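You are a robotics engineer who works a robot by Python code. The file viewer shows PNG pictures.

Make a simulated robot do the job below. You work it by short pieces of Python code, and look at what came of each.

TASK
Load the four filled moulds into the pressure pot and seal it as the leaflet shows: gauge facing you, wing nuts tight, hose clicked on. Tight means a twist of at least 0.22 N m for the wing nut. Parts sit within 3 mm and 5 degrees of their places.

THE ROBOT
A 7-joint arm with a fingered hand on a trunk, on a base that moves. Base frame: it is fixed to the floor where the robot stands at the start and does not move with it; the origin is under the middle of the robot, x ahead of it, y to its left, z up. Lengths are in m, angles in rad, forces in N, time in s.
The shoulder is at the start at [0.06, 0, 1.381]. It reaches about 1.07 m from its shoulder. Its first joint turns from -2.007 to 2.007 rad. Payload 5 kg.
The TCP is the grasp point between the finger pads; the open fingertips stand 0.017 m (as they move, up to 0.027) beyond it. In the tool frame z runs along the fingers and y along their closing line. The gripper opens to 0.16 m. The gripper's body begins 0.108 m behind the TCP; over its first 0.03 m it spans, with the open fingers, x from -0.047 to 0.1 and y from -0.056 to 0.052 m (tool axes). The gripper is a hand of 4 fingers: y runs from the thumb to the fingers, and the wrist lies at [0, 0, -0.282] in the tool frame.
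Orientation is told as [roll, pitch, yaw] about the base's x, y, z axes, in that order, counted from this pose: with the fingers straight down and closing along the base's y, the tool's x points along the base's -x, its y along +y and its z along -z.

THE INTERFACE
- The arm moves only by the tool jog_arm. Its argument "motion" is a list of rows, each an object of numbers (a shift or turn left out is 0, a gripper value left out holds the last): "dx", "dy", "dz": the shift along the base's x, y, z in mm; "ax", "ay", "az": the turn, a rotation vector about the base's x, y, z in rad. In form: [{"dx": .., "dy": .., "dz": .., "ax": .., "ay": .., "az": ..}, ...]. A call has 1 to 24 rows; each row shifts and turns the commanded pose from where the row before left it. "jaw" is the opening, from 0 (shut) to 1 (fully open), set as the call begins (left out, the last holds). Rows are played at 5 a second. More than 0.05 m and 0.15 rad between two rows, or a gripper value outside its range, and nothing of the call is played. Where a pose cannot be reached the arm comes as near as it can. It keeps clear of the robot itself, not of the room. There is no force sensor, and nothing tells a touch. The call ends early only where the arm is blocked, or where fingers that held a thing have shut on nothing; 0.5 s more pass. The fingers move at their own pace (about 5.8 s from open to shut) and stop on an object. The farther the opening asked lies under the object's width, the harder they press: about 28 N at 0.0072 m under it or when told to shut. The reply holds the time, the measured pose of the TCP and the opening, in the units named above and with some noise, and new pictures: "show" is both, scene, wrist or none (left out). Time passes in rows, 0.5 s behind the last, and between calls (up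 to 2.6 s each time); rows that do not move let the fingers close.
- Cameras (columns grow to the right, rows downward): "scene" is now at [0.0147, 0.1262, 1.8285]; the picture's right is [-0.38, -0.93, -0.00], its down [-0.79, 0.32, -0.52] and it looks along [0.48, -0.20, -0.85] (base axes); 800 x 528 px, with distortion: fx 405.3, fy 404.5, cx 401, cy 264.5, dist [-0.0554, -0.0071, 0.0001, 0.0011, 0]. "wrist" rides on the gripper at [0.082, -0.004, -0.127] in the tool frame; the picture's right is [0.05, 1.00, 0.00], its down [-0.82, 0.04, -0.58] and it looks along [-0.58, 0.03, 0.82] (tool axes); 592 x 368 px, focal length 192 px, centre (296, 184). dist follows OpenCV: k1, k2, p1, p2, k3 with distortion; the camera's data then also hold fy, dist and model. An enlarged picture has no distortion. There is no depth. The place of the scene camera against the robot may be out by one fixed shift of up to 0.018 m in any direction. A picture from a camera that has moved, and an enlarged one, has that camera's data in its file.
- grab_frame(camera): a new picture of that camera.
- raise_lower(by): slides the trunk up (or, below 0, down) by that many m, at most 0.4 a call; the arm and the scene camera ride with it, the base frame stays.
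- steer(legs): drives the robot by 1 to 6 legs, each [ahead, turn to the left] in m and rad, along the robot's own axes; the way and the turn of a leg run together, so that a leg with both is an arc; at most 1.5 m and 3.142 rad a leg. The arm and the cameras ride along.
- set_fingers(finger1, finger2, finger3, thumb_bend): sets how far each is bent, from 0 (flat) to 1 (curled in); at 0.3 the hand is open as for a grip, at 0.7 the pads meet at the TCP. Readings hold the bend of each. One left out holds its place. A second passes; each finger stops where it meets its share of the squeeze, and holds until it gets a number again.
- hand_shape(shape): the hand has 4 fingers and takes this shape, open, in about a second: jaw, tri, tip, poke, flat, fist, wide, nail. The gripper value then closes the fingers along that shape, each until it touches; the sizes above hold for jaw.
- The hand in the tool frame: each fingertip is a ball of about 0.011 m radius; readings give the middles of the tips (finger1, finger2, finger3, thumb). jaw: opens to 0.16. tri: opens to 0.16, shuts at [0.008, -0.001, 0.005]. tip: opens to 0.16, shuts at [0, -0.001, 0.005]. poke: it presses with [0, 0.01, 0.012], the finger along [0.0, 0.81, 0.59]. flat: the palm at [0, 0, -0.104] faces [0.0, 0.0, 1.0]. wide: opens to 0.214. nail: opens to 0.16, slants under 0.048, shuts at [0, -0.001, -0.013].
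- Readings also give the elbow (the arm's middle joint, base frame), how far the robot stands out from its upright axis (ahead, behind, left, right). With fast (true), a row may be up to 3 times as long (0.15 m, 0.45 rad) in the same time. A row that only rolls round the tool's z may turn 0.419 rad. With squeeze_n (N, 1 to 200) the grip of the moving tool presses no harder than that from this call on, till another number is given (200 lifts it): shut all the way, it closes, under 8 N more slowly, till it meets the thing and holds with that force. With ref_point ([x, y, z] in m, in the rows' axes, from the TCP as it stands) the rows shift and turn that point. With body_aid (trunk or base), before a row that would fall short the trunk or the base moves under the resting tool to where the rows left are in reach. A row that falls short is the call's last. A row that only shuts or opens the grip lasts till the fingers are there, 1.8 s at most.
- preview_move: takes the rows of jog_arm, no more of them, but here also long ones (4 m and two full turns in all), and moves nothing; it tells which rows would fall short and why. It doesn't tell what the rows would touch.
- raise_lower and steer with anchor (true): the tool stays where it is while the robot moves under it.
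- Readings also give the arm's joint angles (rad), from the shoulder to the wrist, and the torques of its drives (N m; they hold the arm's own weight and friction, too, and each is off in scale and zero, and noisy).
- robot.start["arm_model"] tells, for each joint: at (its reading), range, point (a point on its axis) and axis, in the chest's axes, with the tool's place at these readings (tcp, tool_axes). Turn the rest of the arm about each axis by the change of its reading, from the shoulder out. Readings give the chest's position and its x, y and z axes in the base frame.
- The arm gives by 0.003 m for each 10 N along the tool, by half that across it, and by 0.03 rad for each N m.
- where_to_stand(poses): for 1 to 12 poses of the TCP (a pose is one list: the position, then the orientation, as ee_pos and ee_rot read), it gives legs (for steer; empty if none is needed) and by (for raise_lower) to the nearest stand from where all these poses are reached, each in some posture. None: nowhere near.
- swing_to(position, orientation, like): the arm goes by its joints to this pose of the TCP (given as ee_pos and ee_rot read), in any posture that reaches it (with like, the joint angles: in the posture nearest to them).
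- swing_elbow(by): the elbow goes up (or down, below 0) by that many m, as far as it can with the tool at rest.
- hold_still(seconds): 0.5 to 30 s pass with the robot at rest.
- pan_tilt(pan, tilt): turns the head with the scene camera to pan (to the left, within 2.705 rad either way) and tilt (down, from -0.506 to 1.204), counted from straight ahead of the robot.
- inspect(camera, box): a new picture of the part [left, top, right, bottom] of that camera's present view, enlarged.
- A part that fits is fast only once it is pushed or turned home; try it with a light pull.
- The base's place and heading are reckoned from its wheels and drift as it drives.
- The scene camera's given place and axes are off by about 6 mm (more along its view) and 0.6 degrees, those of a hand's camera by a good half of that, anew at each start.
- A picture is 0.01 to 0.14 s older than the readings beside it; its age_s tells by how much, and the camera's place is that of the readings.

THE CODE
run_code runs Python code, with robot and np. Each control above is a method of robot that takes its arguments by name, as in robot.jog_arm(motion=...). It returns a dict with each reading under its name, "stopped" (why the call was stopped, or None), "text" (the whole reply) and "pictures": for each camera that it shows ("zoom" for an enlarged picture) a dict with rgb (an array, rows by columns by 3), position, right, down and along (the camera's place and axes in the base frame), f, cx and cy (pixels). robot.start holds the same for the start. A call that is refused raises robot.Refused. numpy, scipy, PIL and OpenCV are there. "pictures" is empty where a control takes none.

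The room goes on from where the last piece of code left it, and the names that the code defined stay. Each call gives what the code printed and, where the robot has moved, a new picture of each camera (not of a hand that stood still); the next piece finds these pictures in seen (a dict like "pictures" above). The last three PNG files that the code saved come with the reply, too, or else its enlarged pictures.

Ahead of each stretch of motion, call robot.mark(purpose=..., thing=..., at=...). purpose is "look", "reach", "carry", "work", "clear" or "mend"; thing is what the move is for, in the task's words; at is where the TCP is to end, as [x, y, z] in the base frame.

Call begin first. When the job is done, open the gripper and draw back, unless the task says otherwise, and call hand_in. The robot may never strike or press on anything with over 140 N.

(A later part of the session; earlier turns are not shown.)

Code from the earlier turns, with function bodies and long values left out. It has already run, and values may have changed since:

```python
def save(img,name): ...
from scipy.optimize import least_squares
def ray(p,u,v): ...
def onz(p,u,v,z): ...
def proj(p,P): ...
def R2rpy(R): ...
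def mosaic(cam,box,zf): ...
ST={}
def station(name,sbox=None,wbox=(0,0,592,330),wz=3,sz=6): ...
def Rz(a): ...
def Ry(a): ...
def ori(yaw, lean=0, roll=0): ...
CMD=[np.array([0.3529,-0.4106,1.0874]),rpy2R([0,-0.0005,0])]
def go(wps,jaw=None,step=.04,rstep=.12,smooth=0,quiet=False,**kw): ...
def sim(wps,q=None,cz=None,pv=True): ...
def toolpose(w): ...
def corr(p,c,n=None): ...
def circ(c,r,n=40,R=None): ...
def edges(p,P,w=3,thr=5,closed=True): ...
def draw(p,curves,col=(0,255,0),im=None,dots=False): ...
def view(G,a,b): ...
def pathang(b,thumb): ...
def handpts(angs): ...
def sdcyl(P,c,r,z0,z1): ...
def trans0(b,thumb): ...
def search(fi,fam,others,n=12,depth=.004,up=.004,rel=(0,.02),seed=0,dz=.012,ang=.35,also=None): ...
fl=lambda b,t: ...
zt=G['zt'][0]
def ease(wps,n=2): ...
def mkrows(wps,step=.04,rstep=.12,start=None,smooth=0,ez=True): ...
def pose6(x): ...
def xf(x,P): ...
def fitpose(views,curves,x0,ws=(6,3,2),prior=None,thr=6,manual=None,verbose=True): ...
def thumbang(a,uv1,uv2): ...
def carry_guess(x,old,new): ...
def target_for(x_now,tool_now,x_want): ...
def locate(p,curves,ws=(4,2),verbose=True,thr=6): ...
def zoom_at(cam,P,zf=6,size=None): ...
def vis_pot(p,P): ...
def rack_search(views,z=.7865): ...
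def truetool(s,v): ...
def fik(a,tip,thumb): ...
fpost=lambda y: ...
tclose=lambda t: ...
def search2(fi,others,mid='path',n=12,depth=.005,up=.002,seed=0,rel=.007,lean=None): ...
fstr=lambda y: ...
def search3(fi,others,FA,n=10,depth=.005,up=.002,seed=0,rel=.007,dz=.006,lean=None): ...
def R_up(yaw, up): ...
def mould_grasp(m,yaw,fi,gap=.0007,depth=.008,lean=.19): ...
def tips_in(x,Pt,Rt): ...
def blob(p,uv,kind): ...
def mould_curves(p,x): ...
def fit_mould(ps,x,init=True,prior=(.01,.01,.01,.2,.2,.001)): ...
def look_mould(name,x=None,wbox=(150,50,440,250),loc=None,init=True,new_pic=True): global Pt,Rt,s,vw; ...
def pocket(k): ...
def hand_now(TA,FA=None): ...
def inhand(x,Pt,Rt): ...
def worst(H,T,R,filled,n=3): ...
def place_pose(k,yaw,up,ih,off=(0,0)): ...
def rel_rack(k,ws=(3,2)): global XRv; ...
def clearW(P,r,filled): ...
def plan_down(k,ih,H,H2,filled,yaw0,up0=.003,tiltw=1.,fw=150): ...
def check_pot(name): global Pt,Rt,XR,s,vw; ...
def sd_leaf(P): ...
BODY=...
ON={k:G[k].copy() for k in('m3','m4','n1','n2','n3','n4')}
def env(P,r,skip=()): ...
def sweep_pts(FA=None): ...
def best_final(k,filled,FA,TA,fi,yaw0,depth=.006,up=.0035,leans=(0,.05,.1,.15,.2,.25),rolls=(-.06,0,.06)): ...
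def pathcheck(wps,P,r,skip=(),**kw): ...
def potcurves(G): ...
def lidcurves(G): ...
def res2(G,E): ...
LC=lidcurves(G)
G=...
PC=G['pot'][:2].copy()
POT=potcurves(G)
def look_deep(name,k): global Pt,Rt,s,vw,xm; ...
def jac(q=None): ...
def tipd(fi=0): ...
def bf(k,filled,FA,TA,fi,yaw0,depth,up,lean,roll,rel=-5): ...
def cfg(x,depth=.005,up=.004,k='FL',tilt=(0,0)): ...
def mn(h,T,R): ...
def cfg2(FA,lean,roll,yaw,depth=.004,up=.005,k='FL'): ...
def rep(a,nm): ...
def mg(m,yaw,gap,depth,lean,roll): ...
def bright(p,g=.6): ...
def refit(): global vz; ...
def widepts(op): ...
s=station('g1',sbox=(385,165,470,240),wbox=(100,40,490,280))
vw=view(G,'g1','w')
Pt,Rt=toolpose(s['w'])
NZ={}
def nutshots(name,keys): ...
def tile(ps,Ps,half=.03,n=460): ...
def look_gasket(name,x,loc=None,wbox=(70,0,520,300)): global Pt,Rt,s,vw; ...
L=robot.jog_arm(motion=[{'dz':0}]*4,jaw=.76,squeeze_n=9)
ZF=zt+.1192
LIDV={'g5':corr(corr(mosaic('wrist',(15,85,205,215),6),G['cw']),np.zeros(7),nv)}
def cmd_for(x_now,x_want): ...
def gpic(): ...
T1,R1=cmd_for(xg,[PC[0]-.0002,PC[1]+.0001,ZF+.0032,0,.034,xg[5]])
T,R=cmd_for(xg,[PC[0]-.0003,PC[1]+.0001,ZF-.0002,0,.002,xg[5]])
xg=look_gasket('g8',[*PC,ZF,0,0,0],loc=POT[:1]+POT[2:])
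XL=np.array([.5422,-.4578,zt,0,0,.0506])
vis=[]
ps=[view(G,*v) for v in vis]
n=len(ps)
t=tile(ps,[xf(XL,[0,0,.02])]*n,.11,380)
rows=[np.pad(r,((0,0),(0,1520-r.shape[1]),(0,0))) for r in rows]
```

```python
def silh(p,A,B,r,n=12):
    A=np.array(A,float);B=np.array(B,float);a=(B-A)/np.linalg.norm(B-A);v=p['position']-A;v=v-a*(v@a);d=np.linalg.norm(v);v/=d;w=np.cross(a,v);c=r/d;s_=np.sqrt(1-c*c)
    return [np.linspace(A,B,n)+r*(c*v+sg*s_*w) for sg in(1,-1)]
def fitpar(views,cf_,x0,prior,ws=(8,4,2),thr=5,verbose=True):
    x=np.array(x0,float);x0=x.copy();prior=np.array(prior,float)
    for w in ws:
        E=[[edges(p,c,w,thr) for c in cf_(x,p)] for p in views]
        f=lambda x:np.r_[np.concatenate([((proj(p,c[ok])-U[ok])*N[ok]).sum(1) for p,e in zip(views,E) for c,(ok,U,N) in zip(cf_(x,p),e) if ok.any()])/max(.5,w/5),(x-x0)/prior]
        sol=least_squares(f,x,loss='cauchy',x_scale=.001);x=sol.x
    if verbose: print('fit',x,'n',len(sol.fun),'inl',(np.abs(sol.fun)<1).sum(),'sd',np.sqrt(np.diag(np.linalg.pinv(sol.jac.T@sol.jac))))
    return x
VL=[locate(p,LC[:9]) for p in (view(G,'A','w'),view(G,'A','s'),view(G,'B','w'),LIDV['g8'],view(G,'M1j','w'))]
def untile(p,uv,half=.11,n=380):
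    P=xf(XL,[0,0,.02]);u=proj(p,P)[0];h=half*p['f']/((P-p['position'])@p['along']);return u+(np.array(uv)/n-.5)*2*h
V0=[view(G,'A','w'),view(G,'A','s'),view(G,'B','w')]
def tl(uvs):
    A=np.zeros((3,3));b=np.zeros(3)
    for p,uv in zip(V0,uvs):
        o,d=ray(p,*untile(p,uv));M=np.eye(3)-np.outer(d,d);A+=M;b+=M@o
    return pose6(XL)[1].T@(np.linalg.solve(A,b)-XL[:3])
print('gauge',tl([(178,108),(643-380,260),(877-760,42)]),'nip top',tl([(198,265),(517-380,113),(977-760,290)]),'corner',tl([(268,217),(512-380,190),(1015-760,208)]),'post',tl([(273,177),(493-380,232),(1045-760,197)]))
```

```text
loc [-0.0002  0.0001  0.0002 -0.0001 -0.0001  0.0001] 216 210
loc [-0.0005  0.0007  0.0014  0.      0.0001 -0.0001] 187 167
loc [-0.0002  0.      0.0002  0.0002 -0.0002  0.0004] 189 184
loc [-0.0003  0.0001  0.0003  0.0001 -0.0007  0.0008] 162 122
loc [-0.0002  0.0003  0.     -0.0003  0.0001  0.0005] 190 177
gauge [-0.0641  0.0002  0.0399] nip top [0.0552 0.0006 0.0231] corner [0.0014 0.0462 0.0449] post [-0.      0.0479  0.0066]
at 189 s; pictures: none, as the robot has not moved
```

```python
def lidparts(v,p,X):
    hx_,hh,hr,ha,gx,gz,gt,gr,gl,nx,nz,nr=v;W=lambda P:xf(X,np.array(P,float));cs=[]
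    cs+=silh(p,W([hx_,-.035,hh]),W([hx_,.035,hh]),hr,24)
    for sg in(1,-1): cs+=silh(p,W([hx_,sg*ha,.01]),W([hx_,sg*ha,.03]),hr,8)
    Rg_=Ry(-gt);n=Rg_[:,2];c=np.array([gx,0,gz]);cs.append(W(circ(c,gr,30,Rg_)));cs+=silh(p,W(c-n*.002),W(c-n*(gl-.002)),gr+.001,6);cs.append(W(circ(c-n*gl,gr+.0005,30,Rg_)))
    cs+=silh(p,W([nx,0,.014]),W([nx,0,nz-.001]),nr,6);cs.append(W(circ([nx,0,nz],nr*.75,12)))
    return cs
LP=fitpar(VL[:4],lambda v,p:lidparts(v,p,XL),[0,.047,.006,.048,-.064,.04,.6,.018,.02,.055,.024,.0035],[.003]*6+[.2]+[.003]*5)
t=[dict(p,rgb=draw(p,lidparts(LP,p,XL),dots=True)) for p in VL[:4]];t=tile(t,[xf(XL,[0,0,.02])]*4,.085,700);save(np.vstack([t[:,:1400],t[:,1400:]]),'a.png')
```

```text
fit [-0.      0.0492  0.0068  0.0481 -0.0628  0.0419  0.5361  0.0169  0.0194  0.0551  0.0256  0.002 ] n 459 inl 352 sd [0.     0.0001 0.     0.0001 0.0001 0.0001 0.0071 0.0001 0.0002 0.0001 0.0002 0.0001]
at 189 s; pictures: a.png
```

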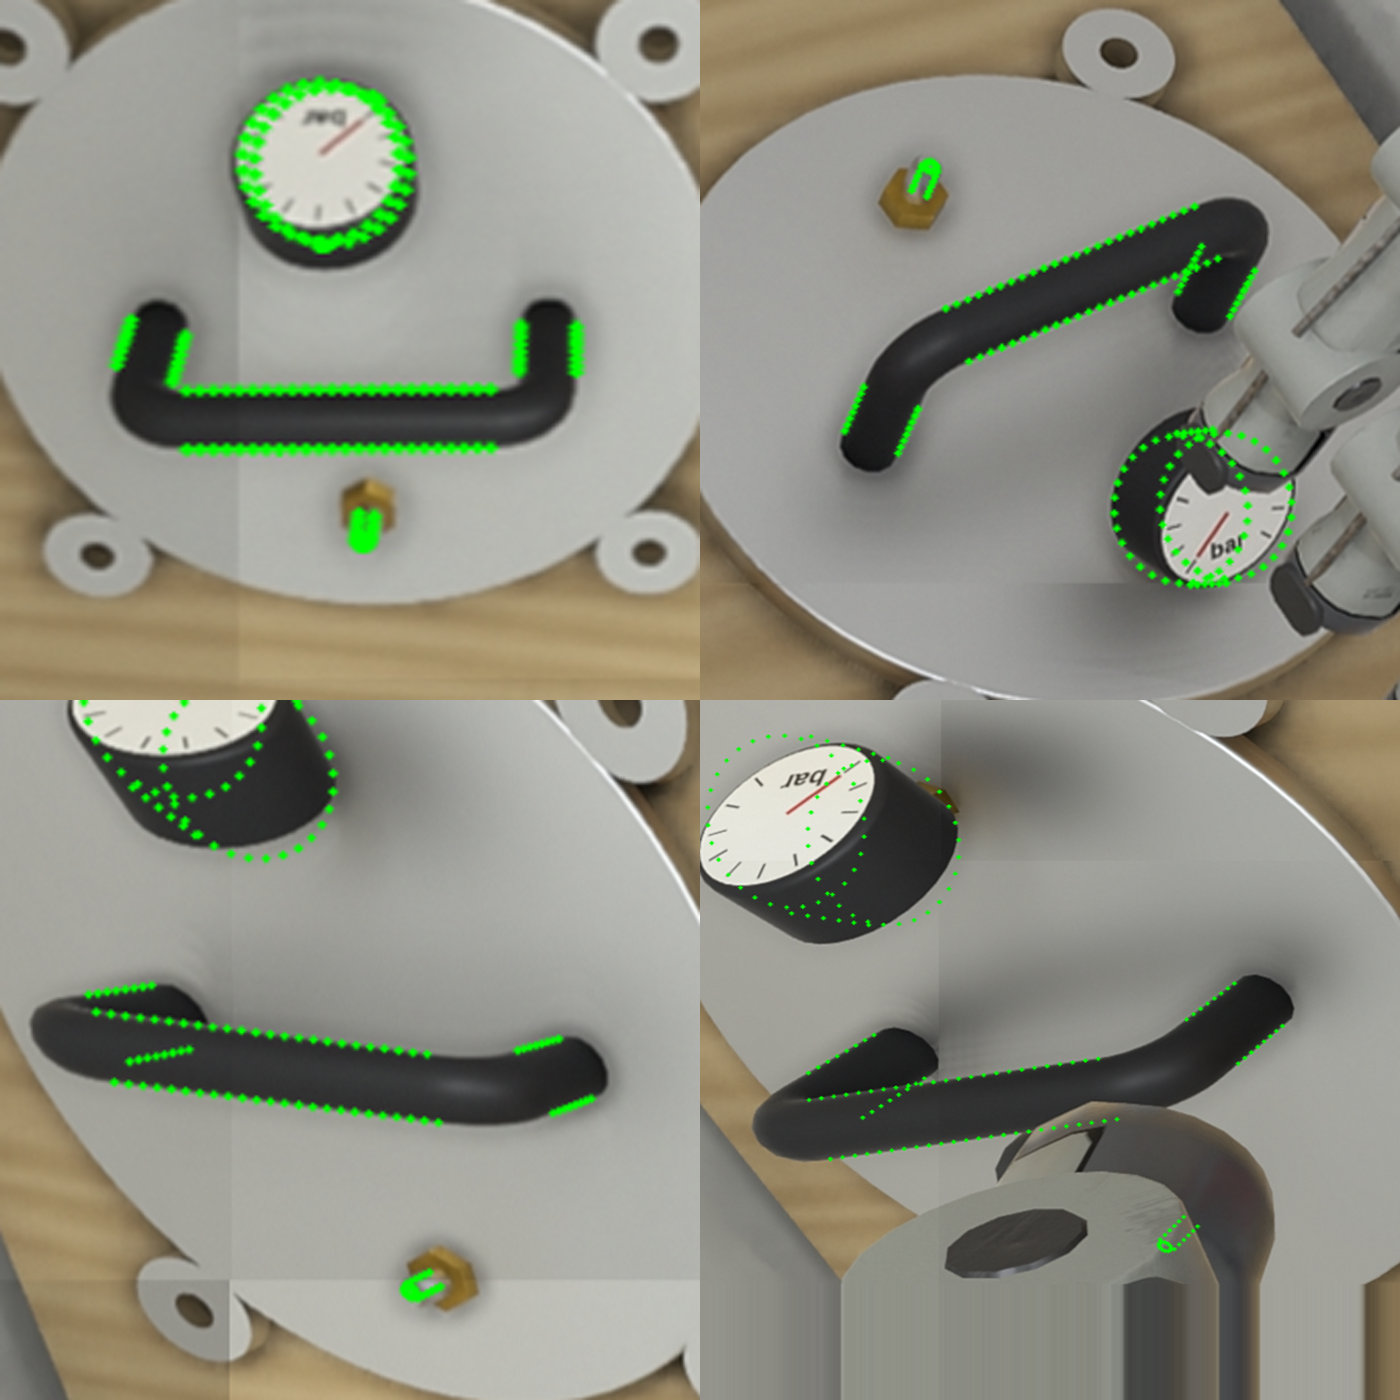

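```python
LP=fitpar(VL[:4],lambda v,p:lidparts(v,p,XL),[0,.0492,.0068,.048,-.064,.04,1.0,.018,.02,.055,.024,.0035],[.003]*6+[.2]+[.003]*4+[.0001],ws=(8,6,3,2))
t=[dict(p,rgb=draw(p,lidparts(LP,p,XL),dots=True)) for p in VL[:4]];t=tile(t,[xf(XL,[-.04,0,.03])]*4,.05,400);save(t,'a.png')
def sd_lid(P,X):
    t,R=pose6(np.array(X,float));Q=(P-t)@R;n=Ry(-LP[6])[:,2];d=Q-[LP[4],0,LP[5]];a=d@n;rr=np.linalg.norm(d-np.outer(a,n),axis=1)
    u=rr-(LP[7]+.001);v=np.maximum(a,-a-LP[8]);D={'gauge':np.hypot(np.maximum(u,0),np.maximum(v,0))+np.minimum(np.maximum(u,v),0)}
    D['nipple']=np.minimum(sdcyl(Q,(.055,0),.0035,0,.0245),sdcyl(Q,(.055,0),.0085,0,.012));D['plate']=sdcyl(Q,(0,0),.0915,0,.007)
    D['handle']=np.minimum(np.linalg.norm(np.c_[Q[:,0],np.maximum(np.abs(Q[:,1])-.045,0),Q[:,2]-.0492],axis=1),np.linalg.norm(np.c_[Q[:,0],np.abs(Q[:,1])-.048,np.maximum(Q[:,2]-.044,0)+np.minimum(Q[:,2],0)],axis=1))-.0068
    return D
def jawpts(op,body=False):
    b=.7-op/.4;A=[pathang(b,False)]*3+[pathang(b,True)];P,r,lab=handpts(A)
    return (np.vstack([P,BODY[:,:3]]),np.r_[r,BODY[:,3]],lab+['bo']*len(BODY)) if body else (P,r,lab)
def lidclear(H,T,R,X,n=4):
    D=sd_lid(H[0]@R.T+T,X);g=np.array([a[:2] for a in H[2]]);return sorted((round(float((v-H[1])[g==q].min())*1000,1),k+':'+q) for k,v in D.items() for q in set(g))[:n]
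for roll in(0,-.1,.1,.2):
  Rl=ori(-np.pi/2+XL[5],0,roll);Tl=xf(XL,[0,0,.0492])-Rl@[0,0,.004]
  for op in(.0136,.024,.03): print(roll,op,lidclear(jawpts(op),Tl,Rl,XL,5))
```

```text
fit [-0.      0.0492  0.0068  0.0481 -0.0639  0.0408  1.0613  0.0184  0.017   0.0561  0.0263  0.0035] n 579 inl 462 sd [0.     0.0001 0.     0.0001 0.     0.0001 0.0024 0.     0.0001 0.0001 0.0002 0.0001]
0 0.0136 [(0.0, 'handle:d4'), (0.1, 'handle:d1'), (0.1, 'handle:d2'), (0.1, 'handle:d3'), (3.0, 'gauge:d4')]
0 0.024 [(-0.9, 'gauge:d4'), (5.2, 'handle:d4'), (5.3, 'handle:d1'), (5.3, 'handle:d2'), (5.3, 'handle:d3')]
0 0.03 [(-3.1, 'gauge:d4'), (8.2, 'handle:d4'), (8.3, 'handle:d1'), (8.3, 'handle:d2'), (8.3, 'handle:d3')]
-0.1 0.0136 [(0.0, 'handle:d4'), (0.1, 'handle:d1'), (0.1, 'handle:d2'), (0.1, 'handle:d3'), (5.2, 'gauge:d4')]
-0.1 0.024 [(1.1, 'gauge:d4'), (5.2, 'handle:d4'), (5.3, 'handle:d1'), (5.3, 'handle:d2'), (5.3, 'handle:d3')]
-0.1 0.03 [(-1.2, 'gauge:d4'), (8.2, 'handle:d4'), (8.3, 'handle:d1'), (8.3, 'handle:d2'), (8.3, 'handle:d3')]
0.1 0.0136 [(0.0, 'handle:d4'), (0.1, 'handle:d1'), (0.1, 'handle:d2'), (0.1, 'handle:d3'), (0.6, 'gauge:d4')]
0.1 0.024 [(-3.2, 'gauge:d4'), (5.2, 'handle:d4'), (5.3, 'handle:d1'), (5.3, 'handle:d2'), (5.3, 'handle:d3')]
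0.1 0.03 [(-5.4, 'gauge:d4'), (8.2, 'handle:d4'), (8.3, 'handle:d1'), (8.3, 'handle:d2'), (8.3, 'handle:d3')]
0.2 0.0136 [(-2.2, 'gauge:d4'), (0.0, 'handle:d4'), (0.1, 'handle:d1'), (0.1, 'handle:d2'), (0.1, 'handle:d3')]
0.2 0.024 [(-5.7, 'gauge:d4'), (5.2, 'handle:d4'), (5.3, 'handle:d1'), (5.3, 'handle:d2'), (5.3, 'handle:d3')]
0.2 0.03 [(-8.2, 'gauge:d4'), (8.2, 'handle:d4'), (8.3, 'handle:d1'), (8.3, 'handle:d2'), (8.3, 'handle:d3')]
at 189 s; pictures: a.png
```

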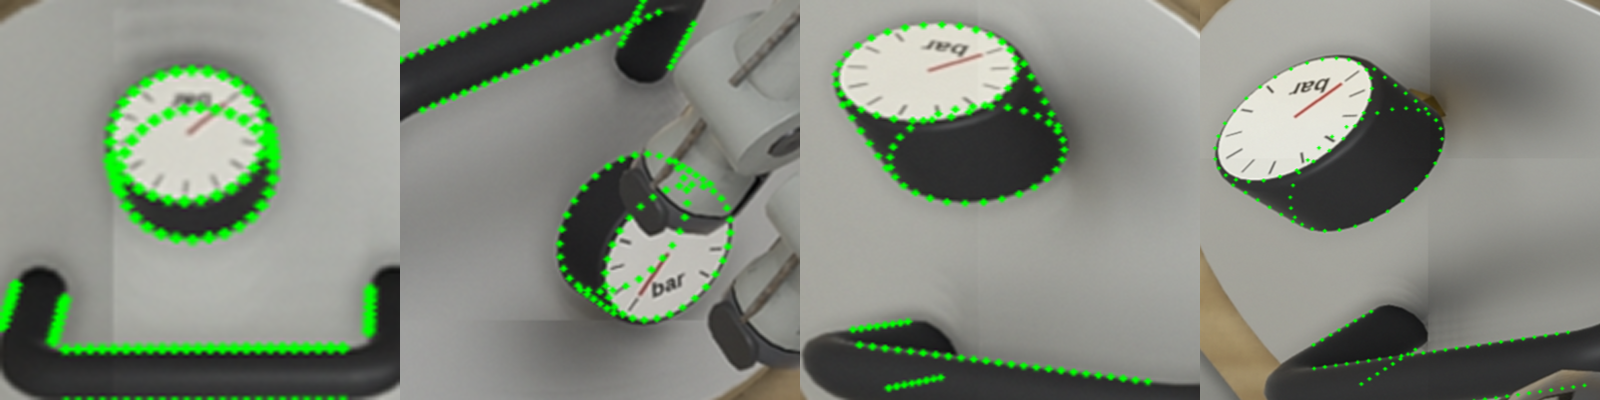

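```python
for roll in(-.15,-.22,-.3):
  Rl=ori(-np.pi/2+XL[5],0,roll);Tl=xf(XL,[0,0,.0492])-Rl@[0,0,.004]
  for op in(.0136,.024): print(roll,op,lidclear(jawpts(op),Tl,Rl,XL,6))
Rl=ori(-np.pi/2+XL[5],0,-.22);Tl=xf(XL,[0,0,.0492])-Rl@[0,0,.004]
for h in(.005,.01,.02): print(h,lidclear(jawpts(.024),Tl+[.001,0,h],Rl,XL,3),lidclear(jawpts(.024),Tl+[.001,0,0]-Rl[:,2]*h,Rl,XL,3))
wps=[([.512,-.23,.975],ori(-.3,0,-.02)),([.553,-.43,.965],ori(-1.4,0,-.2)),(Tl-Rl[:,2]*.1,Rl),(Tl-Rl[:,2]*.04,Rl,.015)]
sim(wps+[(Tl,Rl),(Tl+[-.035,.27,.16],Rz(-.076)@Rl),(Tl+[-.035,.27,.127],Rz(-.076)@Rl)]);print(len(mkrows(wps,step=.025,rstep=.11)[0]))
```

```text
-0.15 0.0136 [(0.0, 'handle:d4'), (0.1, 'handle:d1'), (0.1, 'handle:d2'), (0.1, 'handle:d3'), (6.2, 'gauge:d4'), (24.4, 'nipple:d2')]
-0.15 0.024 [(2.1, 'gauge:d4'), (5.2, 'handle:d4'), (5.3, 'handle:d1'), (5.3, 'handle:d2'), (5.3, 'handle:d3'), (21.3, 'nipple:d2')]
-0.22 0.0136 [(0.0, 'handle:d4'), (0.1, 'handle:d1'), (0.1, 'handle:d2'), (0.1, 'handle:d3'), (7.3, 'gauge:d4'), (22.2, 'nipple:d2')]
-0.22 0.024 [(3.1, 'gauge:d4'), (5.2, 'handle:d4'), (5.3, 'handle:d1'), (5.3, 'handle:d2'), (5.3, 'handle:d3'), (19.1, 'nipple:d2')]
-0.3 0.0136 [(0.0, 'handle:d4'), (0.1, 'handle:d1'), (0.1, 'handle:d2'), (0.1, 'handle:d3'), (8.5, 'gauge:d4'), (19.4, 'nipple:d2')]
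-0.3 0.024 [(4.3, 'gauge:d4'), (5.2, 'handle:d4'), (5.3, 'handle:d1'), (5.3, 'handle:d2'), (5.3, 'handle:d3'), (16.4, 'nipple:d2')]
0.005 [(5.3, 'handle:d1'), (5.3, 'handle:d2'), (5.3, 'handle:d3')] [(4.8, 'handle:d4'), (6.4, 'handle:d1'), (6.4, 'handle:d2')]
0.01 [(5.4, 'handle:d1'), (5.4, 'handle:d2'), (5.4, 'handle:d3')] [(6.3, 'handle:d4'), (7.5, 'handle:d1'), (7.5, 'handle:d2')]
0.02 [(8.6, 'handle:d1'), (8.6, 'handle:d2'), (8.6, 'handle:d3')] [(11.6, 'handle:d4'), (12.3, 'handle:d1'), (12.3, 'handle:d2')]
[ 0.512 -0.23   0.975] q [ 1.03  0.6   0.59  2.11 -0.8   0.7  -1.44] err 0.0000 elbow [ 0.266 -0.198  1.563]
[ 0.553 -0.43   0.965] q [ 0.87  0.91  0.25  1.41 -0.74  1.19 -0.95] err 0.0000 elbow [ 0.338 -0.245  1.47 ]
[ 0.5649 -0.4567  0.931 ] q [ 0.86  1.04  0.21  1.23 -0.74  1.26 -0.91] err 0.0000 elbow [ 0.358 -0.261  1.424]
[ 0.5518 -0.4573  0.8724] q [ 0.87  1.12  0.21  1.24 -0.73  1.15 -0.86] err 0.0000 elbow [ 0.363 -0.273  1.394]
[ 0.5431 -0.4578  0.8334] q [ 0.87  1.19  0.2   1.23 -0.73  1.09 -0.83] err 0.0000 elbow [ 0.366 -0.281  1.371]
[ 0.5081 -0.1878  0.9934] q [ 0.67  0.57  0.32  2.   -0.6   0.97 -0.35] err 0.0000 elbow [ 0.316 -0.14   1.567]
[ 0.5081 -0.1878  0.9604] q [ 0.65  0.64  0.3   2.   -0.61  0.9  -0.3 ] err 0.0000 elbow [ 0.334 -0.149  1.55 ]
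every row is in reach
fingertips at the last pose, as now bent (base frame): [[0.617, -0.161, 0.945], [0.617, -0.191, 0.945], [0.616, -0.221, 0.945], [0.401, -0.184, 0.995]]
21
at 189 s; pictures: scene, wrist
```

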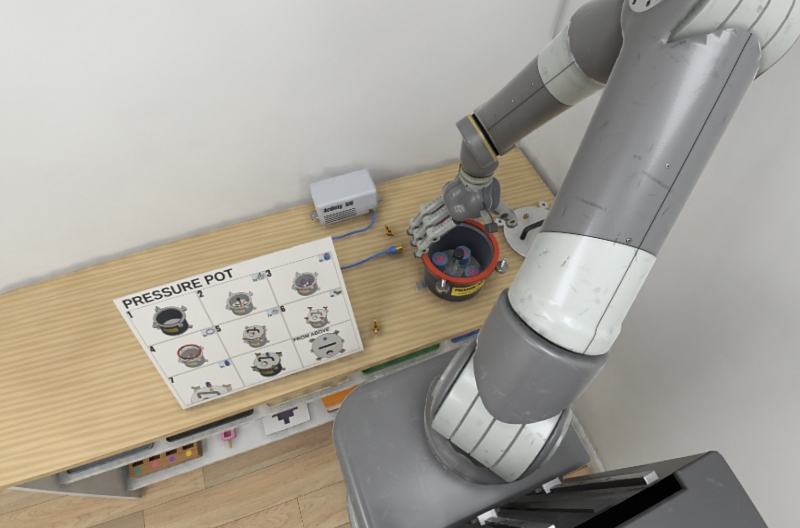

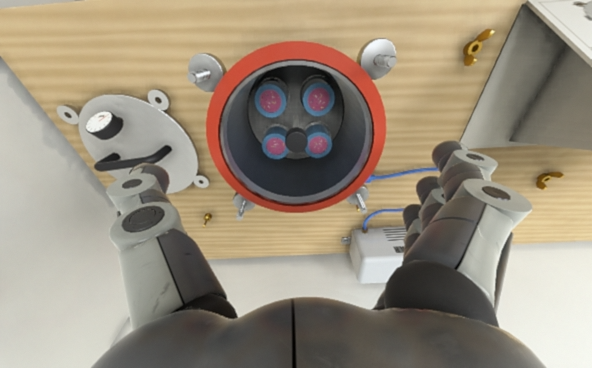

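```python
robot.mark(purpose='reach',thing='lid',at=Tl.tolist())
go(wps,jaw=.0245/.214,step=.025,rstep=.11,smooth=2,squeeze_n=200)
t_,R_=pose6(XL);LID=[(c-t_)@R_ for c in LC[:9]]
def lidcurves(p,X):
    t_,R_=pose6(np.array(X,float));return LID+[(c-t_)@R_ for c in lidparts(LP,p,X)[6:7]]
def look_lid(name,x,loc=None,wbox=(110,0,480,250),ws=(8,4,2)):
    global s,vw,Pt,Rt
    s=station(name,wbox=wbox,wz=4);vw=view(G,name,'w');new=toolpose(s['w'])
    if loc is not None: vw=locate(vw,loc,ws=(8,4,2));new=truetool(s,vw)
    if x is None: x=carry_guess(xl,(Pt,Rt),new)
    Pt,Rt=new
    x=fitpose([vw],lidcurves(vw,x),x,ws=ws,prior=[.01,.01,.01,.1,.1,.1]);t_,R_=pose6(x)
    print('err',Pt-CMD[0],'handle in tool',Rt.T@(xf(x,[0,0,.0492])-Pt),'up',Rt.T@R_[:,2],'bar',Rt.T@R_[:,1])
    save(draw(vw,[xf(x,c) for c in lidcurves(vw,x)],dots=True),'a.png');return x
xl=look_lid('l1',XL)
```

```text
t 193.7 stop None pos [0.5517, -0.4581, 0.8736] rot [-0.221, 0.001, -1.517] w 0.0239 | cmd [ 0.5518 -0.4573  0.8724] [-0.22    0.     -1.5202]
  q [0.876, 1.121, 0.22, 1.248, -0.749, 1.159, -0.855] tau [-0.07, -32.64, 6.31, -7.17, 0.19, 0.0, 0.22] elbow [0.3596, -0.2746, 1.3936] chest 1.2618
  tips [[0.0299, 0.0229, 0.0057], [-0.0005, 0.0233, 0.0056], [-0.0301, 0.0225, 0.0056], [0.0008, -0.0252, 0.0034]] [0.64, 0.64, 0.64, 0.64]
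fit [ 0.5431 -0.4589  0.7793  0.0005  0.0082  0.0522] n 150 inl 97 sd [0.     0.     0.0001 0.0009 0.001  0.0004]
err [ 0.0019 -0.0002  0.0011] handle in tool [-0.0009 -0.0001  0.0461] up [ 0.0006 -0.2117 -0.9773] bar [1.     0.0022 0.0001]
at 194 s; pictures: scene, wrist, a.png
```

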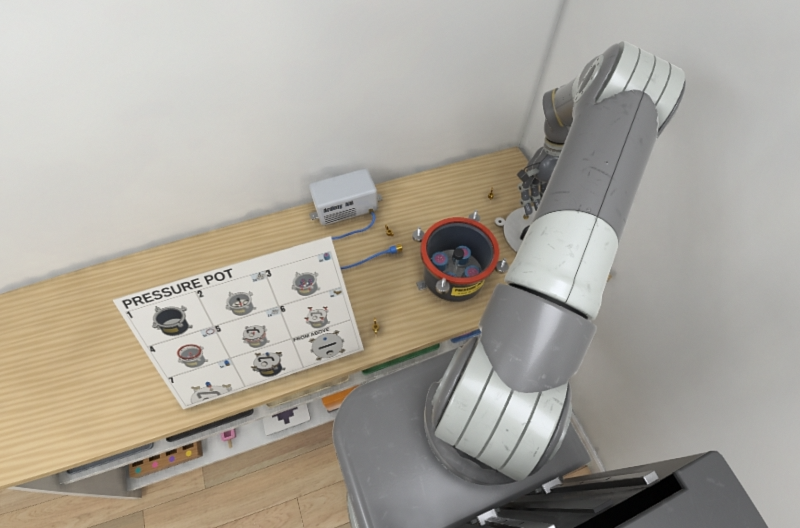

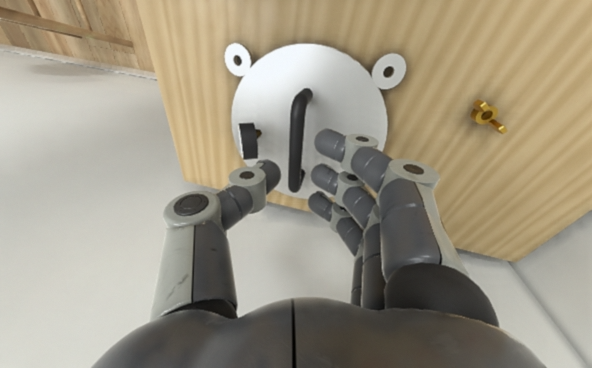

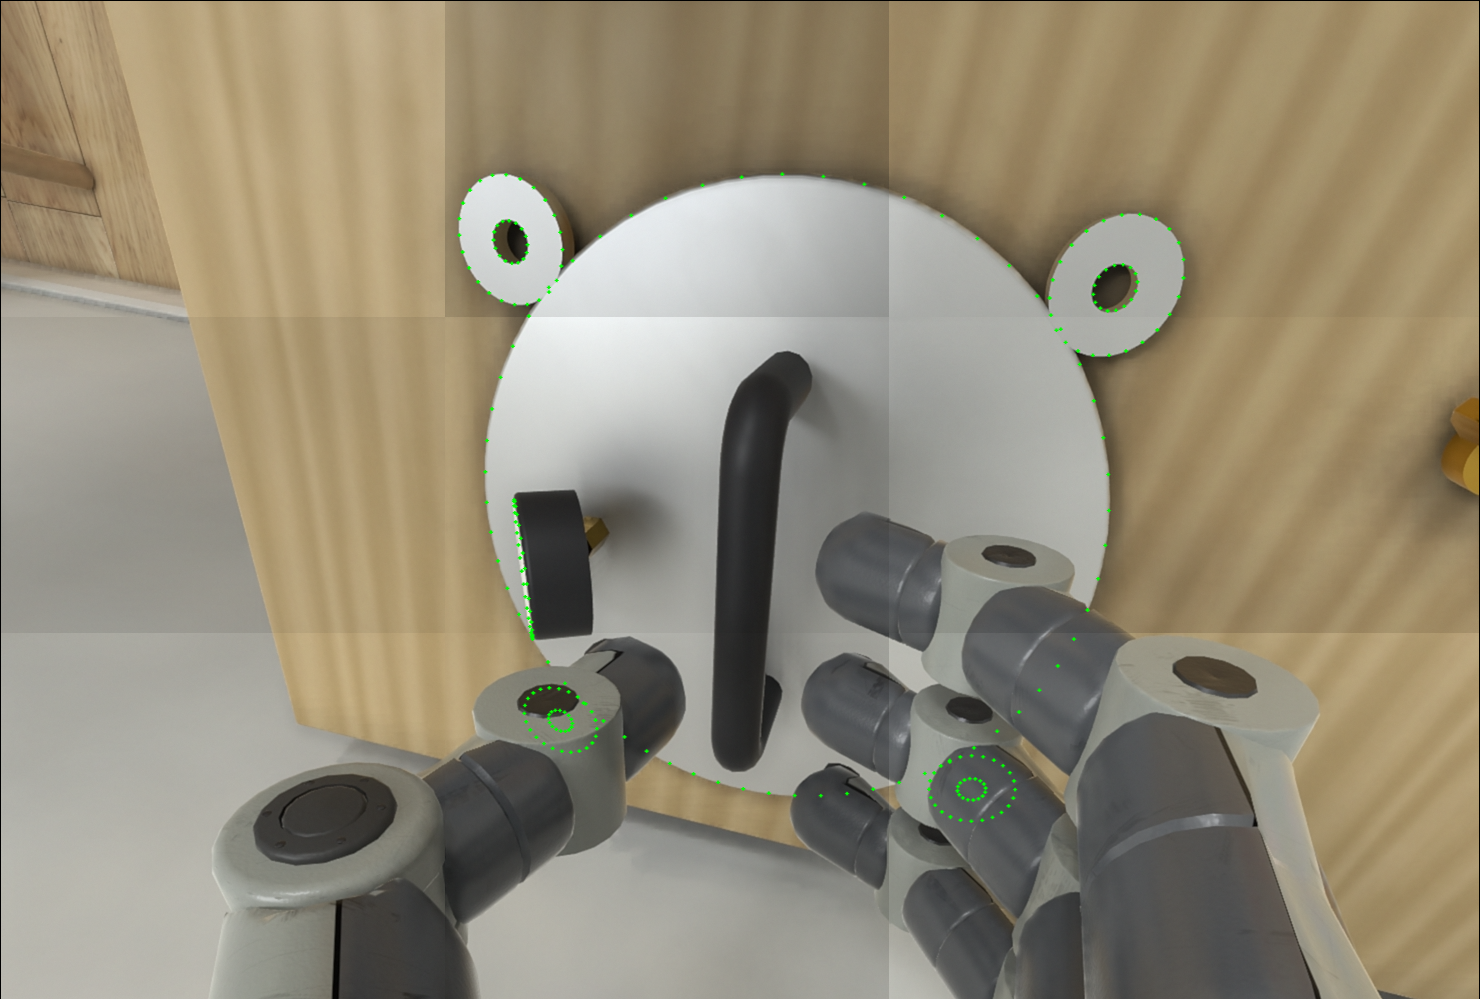

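```python
o=nutshots('l1',['n1'])
_edges0=edges
def edges(p,P,w=3,thr=5,closed=True):
    ok,U,N=_edges0(p,P,w,thr,closed)
    if 'occ' in p:
        C,r=p['occ'];o=p['position'];d=P-o;l=np.linalg.norm(d,axis=1);d=d/l[:,None];t=np.clip(d@(C-o).T,0,l[:,None])
        ok=ok&(np.linalg.norm(o+d[:,None]*t[...,None]-C[None],axis=2)>r[None]).all(1)
    if 'hide' in p: ok=ok&~p['hide'](p,P)
    return ok,U,N
def hand_tips():
    T=L['fingertips'];A=[fik(pathang(.7-(t[1]-.011)/.2,False),t[1:],False) for t in T[:3]]+[fik(pathang(.7-(-T[3][1]-.013)/.2,True),T[3][1:],True)];return handpts(A)
def with_hand(p,Pt,Rt,m=.003):
    P,r,_=hand_tips();return dict(p,occ=(P[:72]@Rt.T+Pt,r[:72]+m))
def lidcurves(p,X):
    t_,R_=pose6(np.array(X,float));c=lidparts(LP,p,X);return LID+[(c[i]-t_)@R_ for i in(0,1,7,8)]
def look_lid(name,x,loc=None,wbox=(110,0,480,250),ws=(8,4,2)):
    global s,vw,Pt,Rt
    s=station(name,wbox=wbox,wz=4);new=toolpose(s['w']);vw=with_hand(view(G,name,'w'),*new)
    if loc is not None: vw=locate(vw,loc,ws=(8,4,2));new=truetool(s,vw);vw=with_hand(vw,*new)
    if x is None: x=carry_guess(xl,(Pt,Rt),new)
    Pt,Rt=new
    x=fitpose([vw],lidcurves(vw,x),x,ws=ws,prior=[.01,.01,.01,.1,.1,.1]);t_,R_=pose6(x)
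    print('err',Pt-CMD[0],'handle in tool',Rt.T@(xf(x,[0,0,.0492])-Pt),'up',Rt.T@R_[:,2],'bar',Rt.T@R_[:,1])
    save(draw(vw,[xf(x,c) for c in lidcurves(vw,x)],dots=True),'a.png');return x
go([(CMD[0]+Rl@[0,.001,.0418],None)],step=.008)
xl=look_lid('l2',XL);o=nutshots('l2',['n1'])
```

```text
t 195.5 stop None pos [0.5446, -0.4564, 0.8331] rot [-0.221, 0.001, -1.517] w 0.0239 | cmd [ 0.5437 -0.4577  0.8314] [-0.22    0.     -1.5202]
  q [0.876, 1.187, 0.208, 1.236, -0.742, 1.093, -0.824] tau [-0.42, -32.91, 5.77, -8.13, 0.13, 0.13, 0.26] elbow [0.3663, -0.282, 1.3699] chest 1.2618
  tips [[0.0299, 0.0229, 0.0057], [-0.0005, 0.0233, 0.0056], [-0.0301, 0.0225, 0.0056], [0.0008, -0.0252, 0.0034]] [0.64, 0.64, 0.64, 0.64]
fit [ 0.5407 -0.4587  0.7788 -0.0003  0.0007  0.0499] n 151 inl 86 sd [0.     0.     0.     0.0007 0.0007 0.0003]
err [0.0008 0.0017 0.0004] handle in tool [-0.0025 -0.0029  0.0045] up [ 0.0009 -0.2189 -0.9757] bar [1.     0.0027 0.0003]
at 196 s; pictures: scene, wrist, a.png
```

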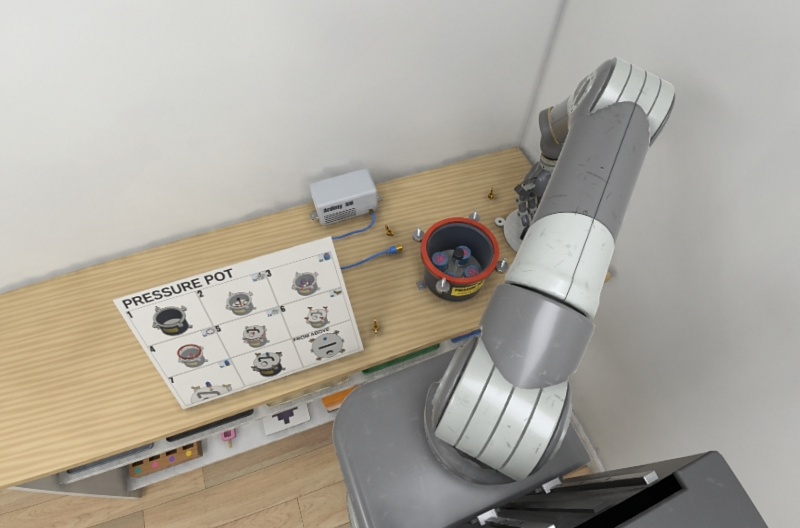

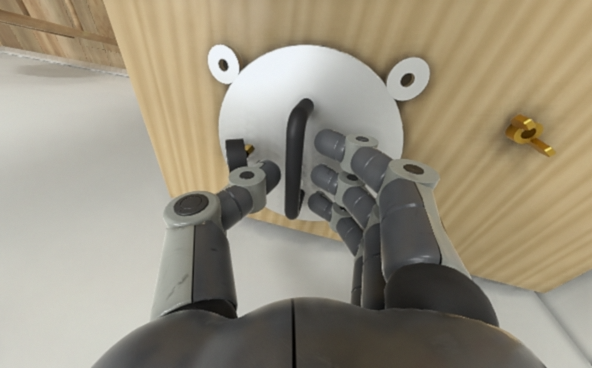

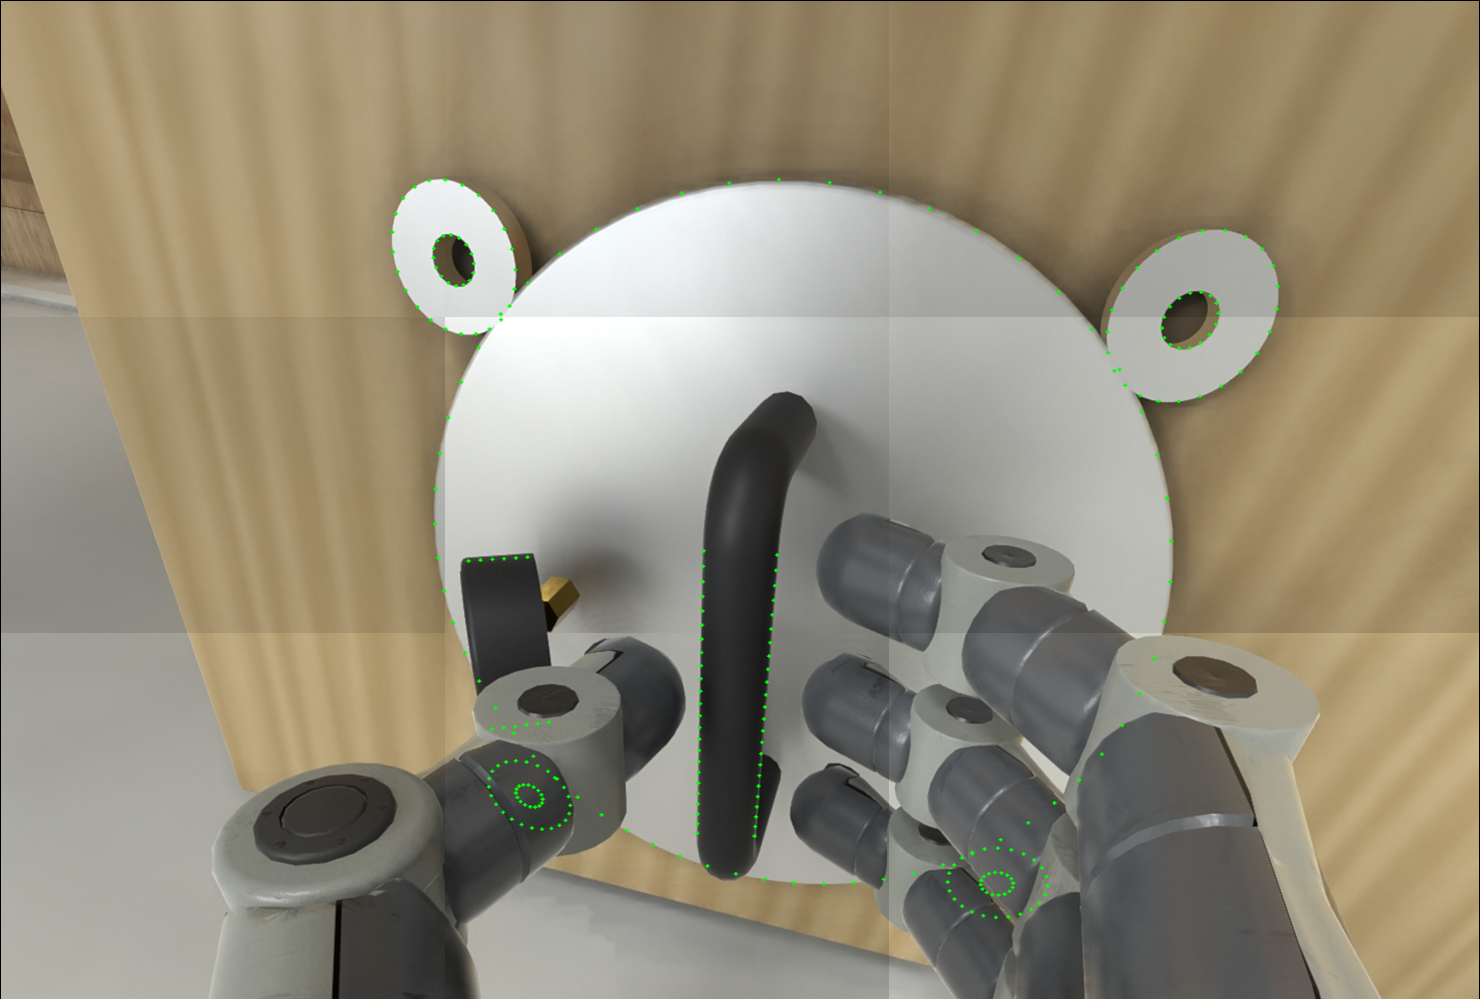

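```python
tau0=np.array(L['joint torques'])
T=CMD[0]+Rl@[-.001,-.002,.0003]
go([(T,None)]*5,jaw=0,squeeze_n=30)
robot.mark(purpose='carry',thing='lid',at=[*PC,.9073+.053])
go([(CMD[0]+[0,0,.006],None,.003),(CMD[0]+[0,0,.016],None)],step=.005)
xl=look_lid('l3',None,ws=(16,8,4,2))
```

```text
t 197.5 stop None pos [0.5408, -0.4578, 0.8336] rot [-0.221, 0.001, -1.517] w 0.0093 | cmd [ 0.5417 -0.4588  0.8315] [-0.22    0.     -1.5202]
  q [0.88, 1.183, 0.206, 1.239, -0.742, 1.091, -0.827] tau [0.23, -35.82, 6.2, -8.59, 0.15, 0.1, 0.13] elbow [0.3633, -0.2817, 1.3727] chest 1.2617
  tips [[0.0301, 0.015, 0.0063], [-0.0004, 0.0146, 0.006], [-0.0296, 0.0152, 0.0061], [-0.0004, -0.0161, 0.0036]] [0.68, 0.68, 0.68, 0.68]
t 198.9 stop None pos [0.5433, -0.4596, 0.8501] rot [-0.221, 0.001, -1.517] w 0.0093 | cmd [ 0.5417 -0.4588  0.8475] [-0.22    0.     -1.5202]
  q [0.88, 1.152, 0.208, 1.251, -0.738, 1.112, -0.841] tau [-0.27, -37.18, 6.44, -9.07, -0.2, 0.35, 0.18] elbow [0.3634, -0.2795, 1.3842] chest 1.2614
  tips [[0.0301, 0.015, 0.0063], [-0.0004, 0.0146, 0.006], [-0.0296, 0.0152, 0.0061], [-0.0004, -0.0161, 0.0036]] [0.68, 0.68, 0.68, 0.68]
fit [ 0.5424 -0.4598  0.7957 -0.0013 -0.0009  0.0571] n 126 inl 76 sd [0.     0.     0.0001 0.0008 0.0006 0.0003]
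err [ 0.0025 -0.0001  0.0017] handle in tool [-0.0007 -0.0009  0.0047] up [ 0.0028 -0.2188 -0.9758] bar [ 1.     -0.0016  0.0032]
at 199 s; pictures: scene, wrist, a.png
```

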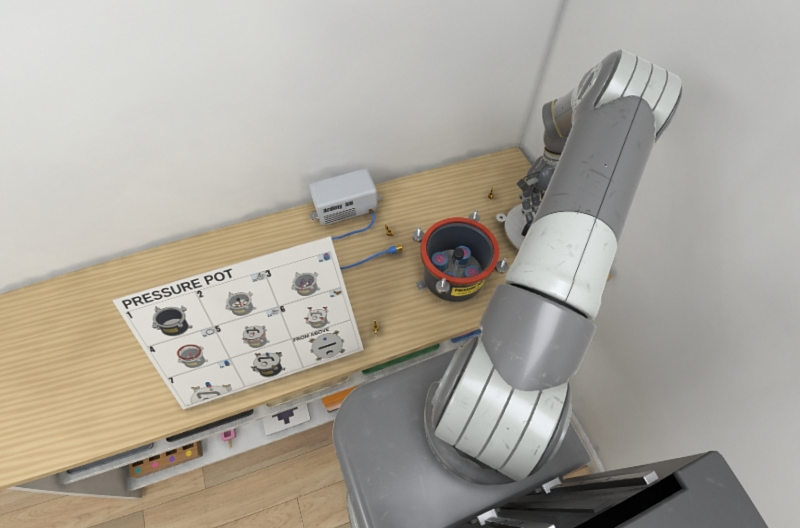

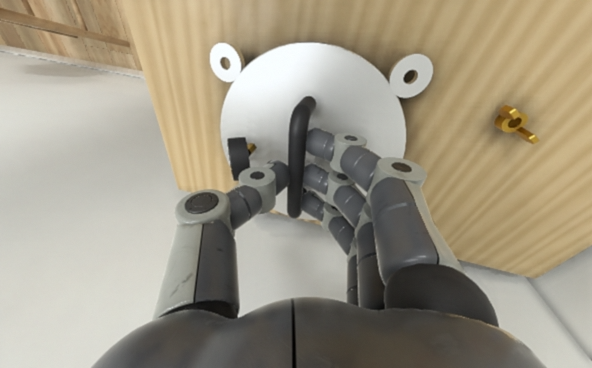

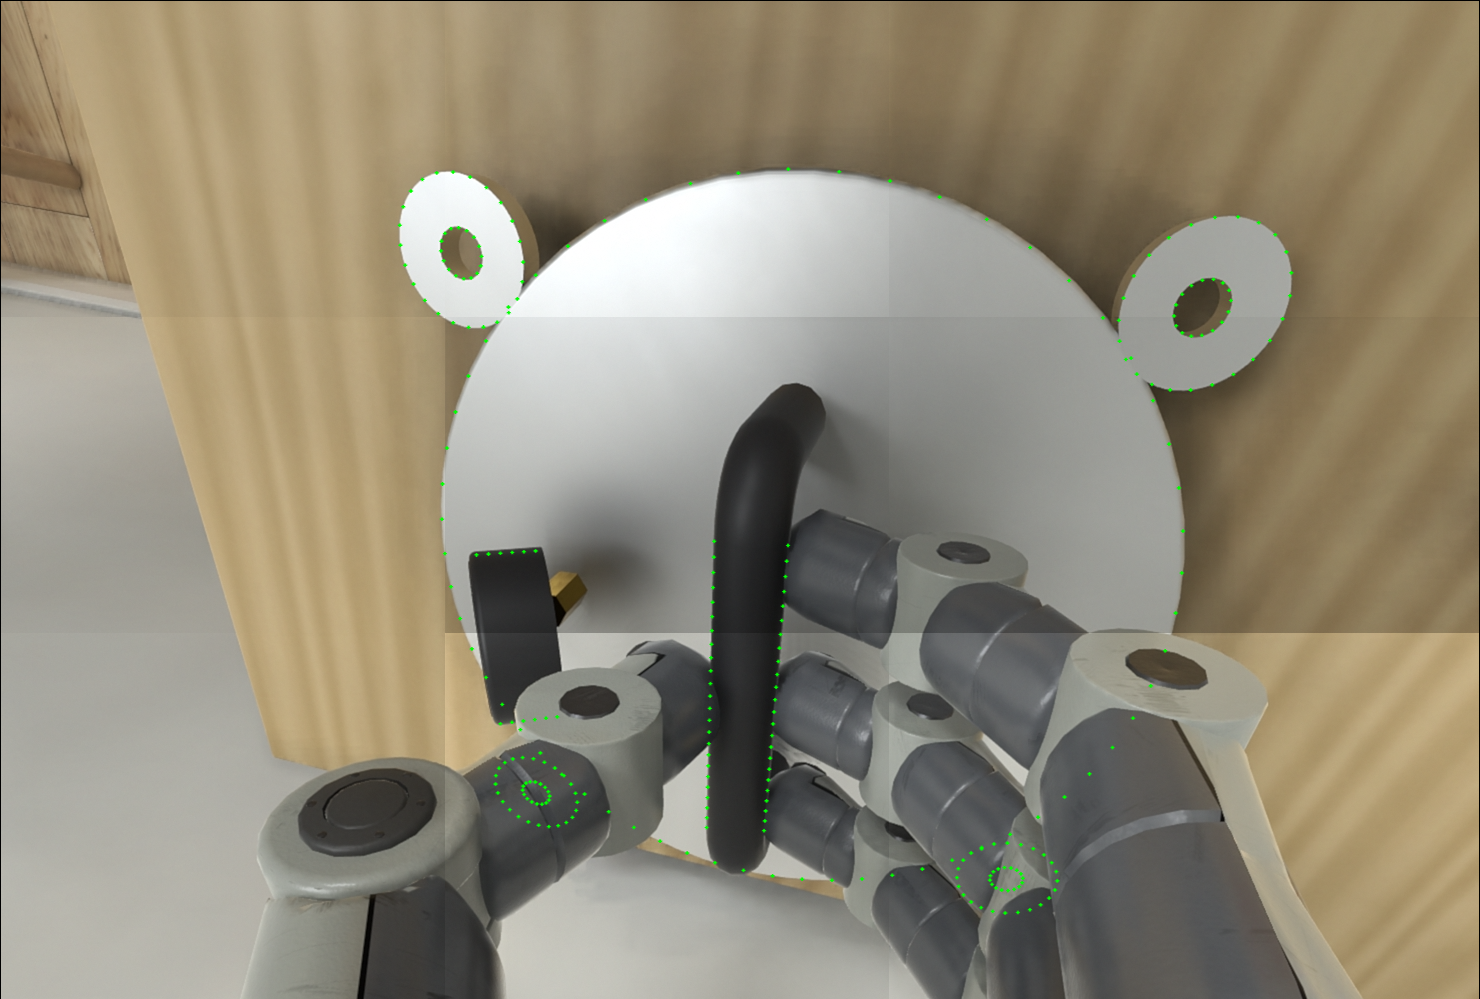

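```python
p=NZ[('g1','n2','wrist')];X2=np.array([*ON['n2'],zt,0,0,0.])
HUB=[circ([0,0,.0094],.008,24),circ([0,0,.0094],.0042,20)]
c=onz(p,565/2,370/2,zt+.0094);X2[:2]=c[:2];X2=fitpose([p],HUB,X2,ws=(6,3,2),prior=[.005,.005,.0001,.001,.001,.001])
a=onz(p,775/2,110/2,zt+.0205)-onz(p,665/2,635/2,zt+.0205);X2[5]=np.arctan2(a[1],a[0]);print(X2)
t_,R_=pose6(X2);sg=np.sign((p['position']-t_)@R_[:,1])
for uv in[(550,262),(705,190),(730,30),(615,15),(500,135),(468,238),(515,495),(632,580),(620,708),(508,698),(442,595),(432,505)]:
    o_,d=ray(p,uv[0]/2,uv[1]/2);o_=R_.T@(o_-t_);d=R_.T@d;print((o_+d*(sg*.0018-o_[1])/d[1]).round(4))
print(list(NZ))
```

```text
fit [ 0.6923 -0.0813  0.7802 -0.0003 -0.0001  0.    ] n 45 inl 30 sd [0.     0.0001 0.0001 0.0012 0.001  0.001 ]
[ 0.6923 -0.0813  0.7802 -0.0003 -0.0001 -2.9927]
[0.0067 0.0018 0.0091]
[0.0108 0.0018 0.0203]
[0.0185 0.0018 0.0198]
[0.0196 0.0018 0.011 ]
[0.0135 0.0018 0.003 ]
[0.0078 0.0018 0.0016]
[-0.0067  0.0018  0.0095]
[-0.0104  0.0018  0.0206]
[-0.018   0.0018  0.0217]
[-0.0192  0.0018  0.012 ]
[-0.0138  0.0018  0.0043]
[-0.0083  0.0018  0.002 ]
[('g1', 'n1', 'wrist'), ('g1', 'n1', 'scene'), ('g1', 'n2', 'wrist'), ('g1', 'n2', 'scene'), ('g2', 'n1', 'wrist'), ('g2', 'n1', 'scene'), ('g2', 'n2', 'wrist'), ('g2', 'n2', 'scene'), ('g5', 'n3', 'wrist'), ('g5', 'n3', 'scene'), ('g5', 'n4', 'wrist'), ('g5', 'n4', 'scene'), ('g8', 'n3', 'wrist'), ('g8', 'n3', 'scene'), ('g8', 'n4', 'wrist'), ('g8', 'n4', 'scene'), ('l1', 'n1', 'wrist'), ('l1', 'n1', 'scene'), ('l2', 'n1', 'wrist'), ('l2', 'n1', 'scene')]
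at 199 s; pictures: none, as the robot has not moved
```

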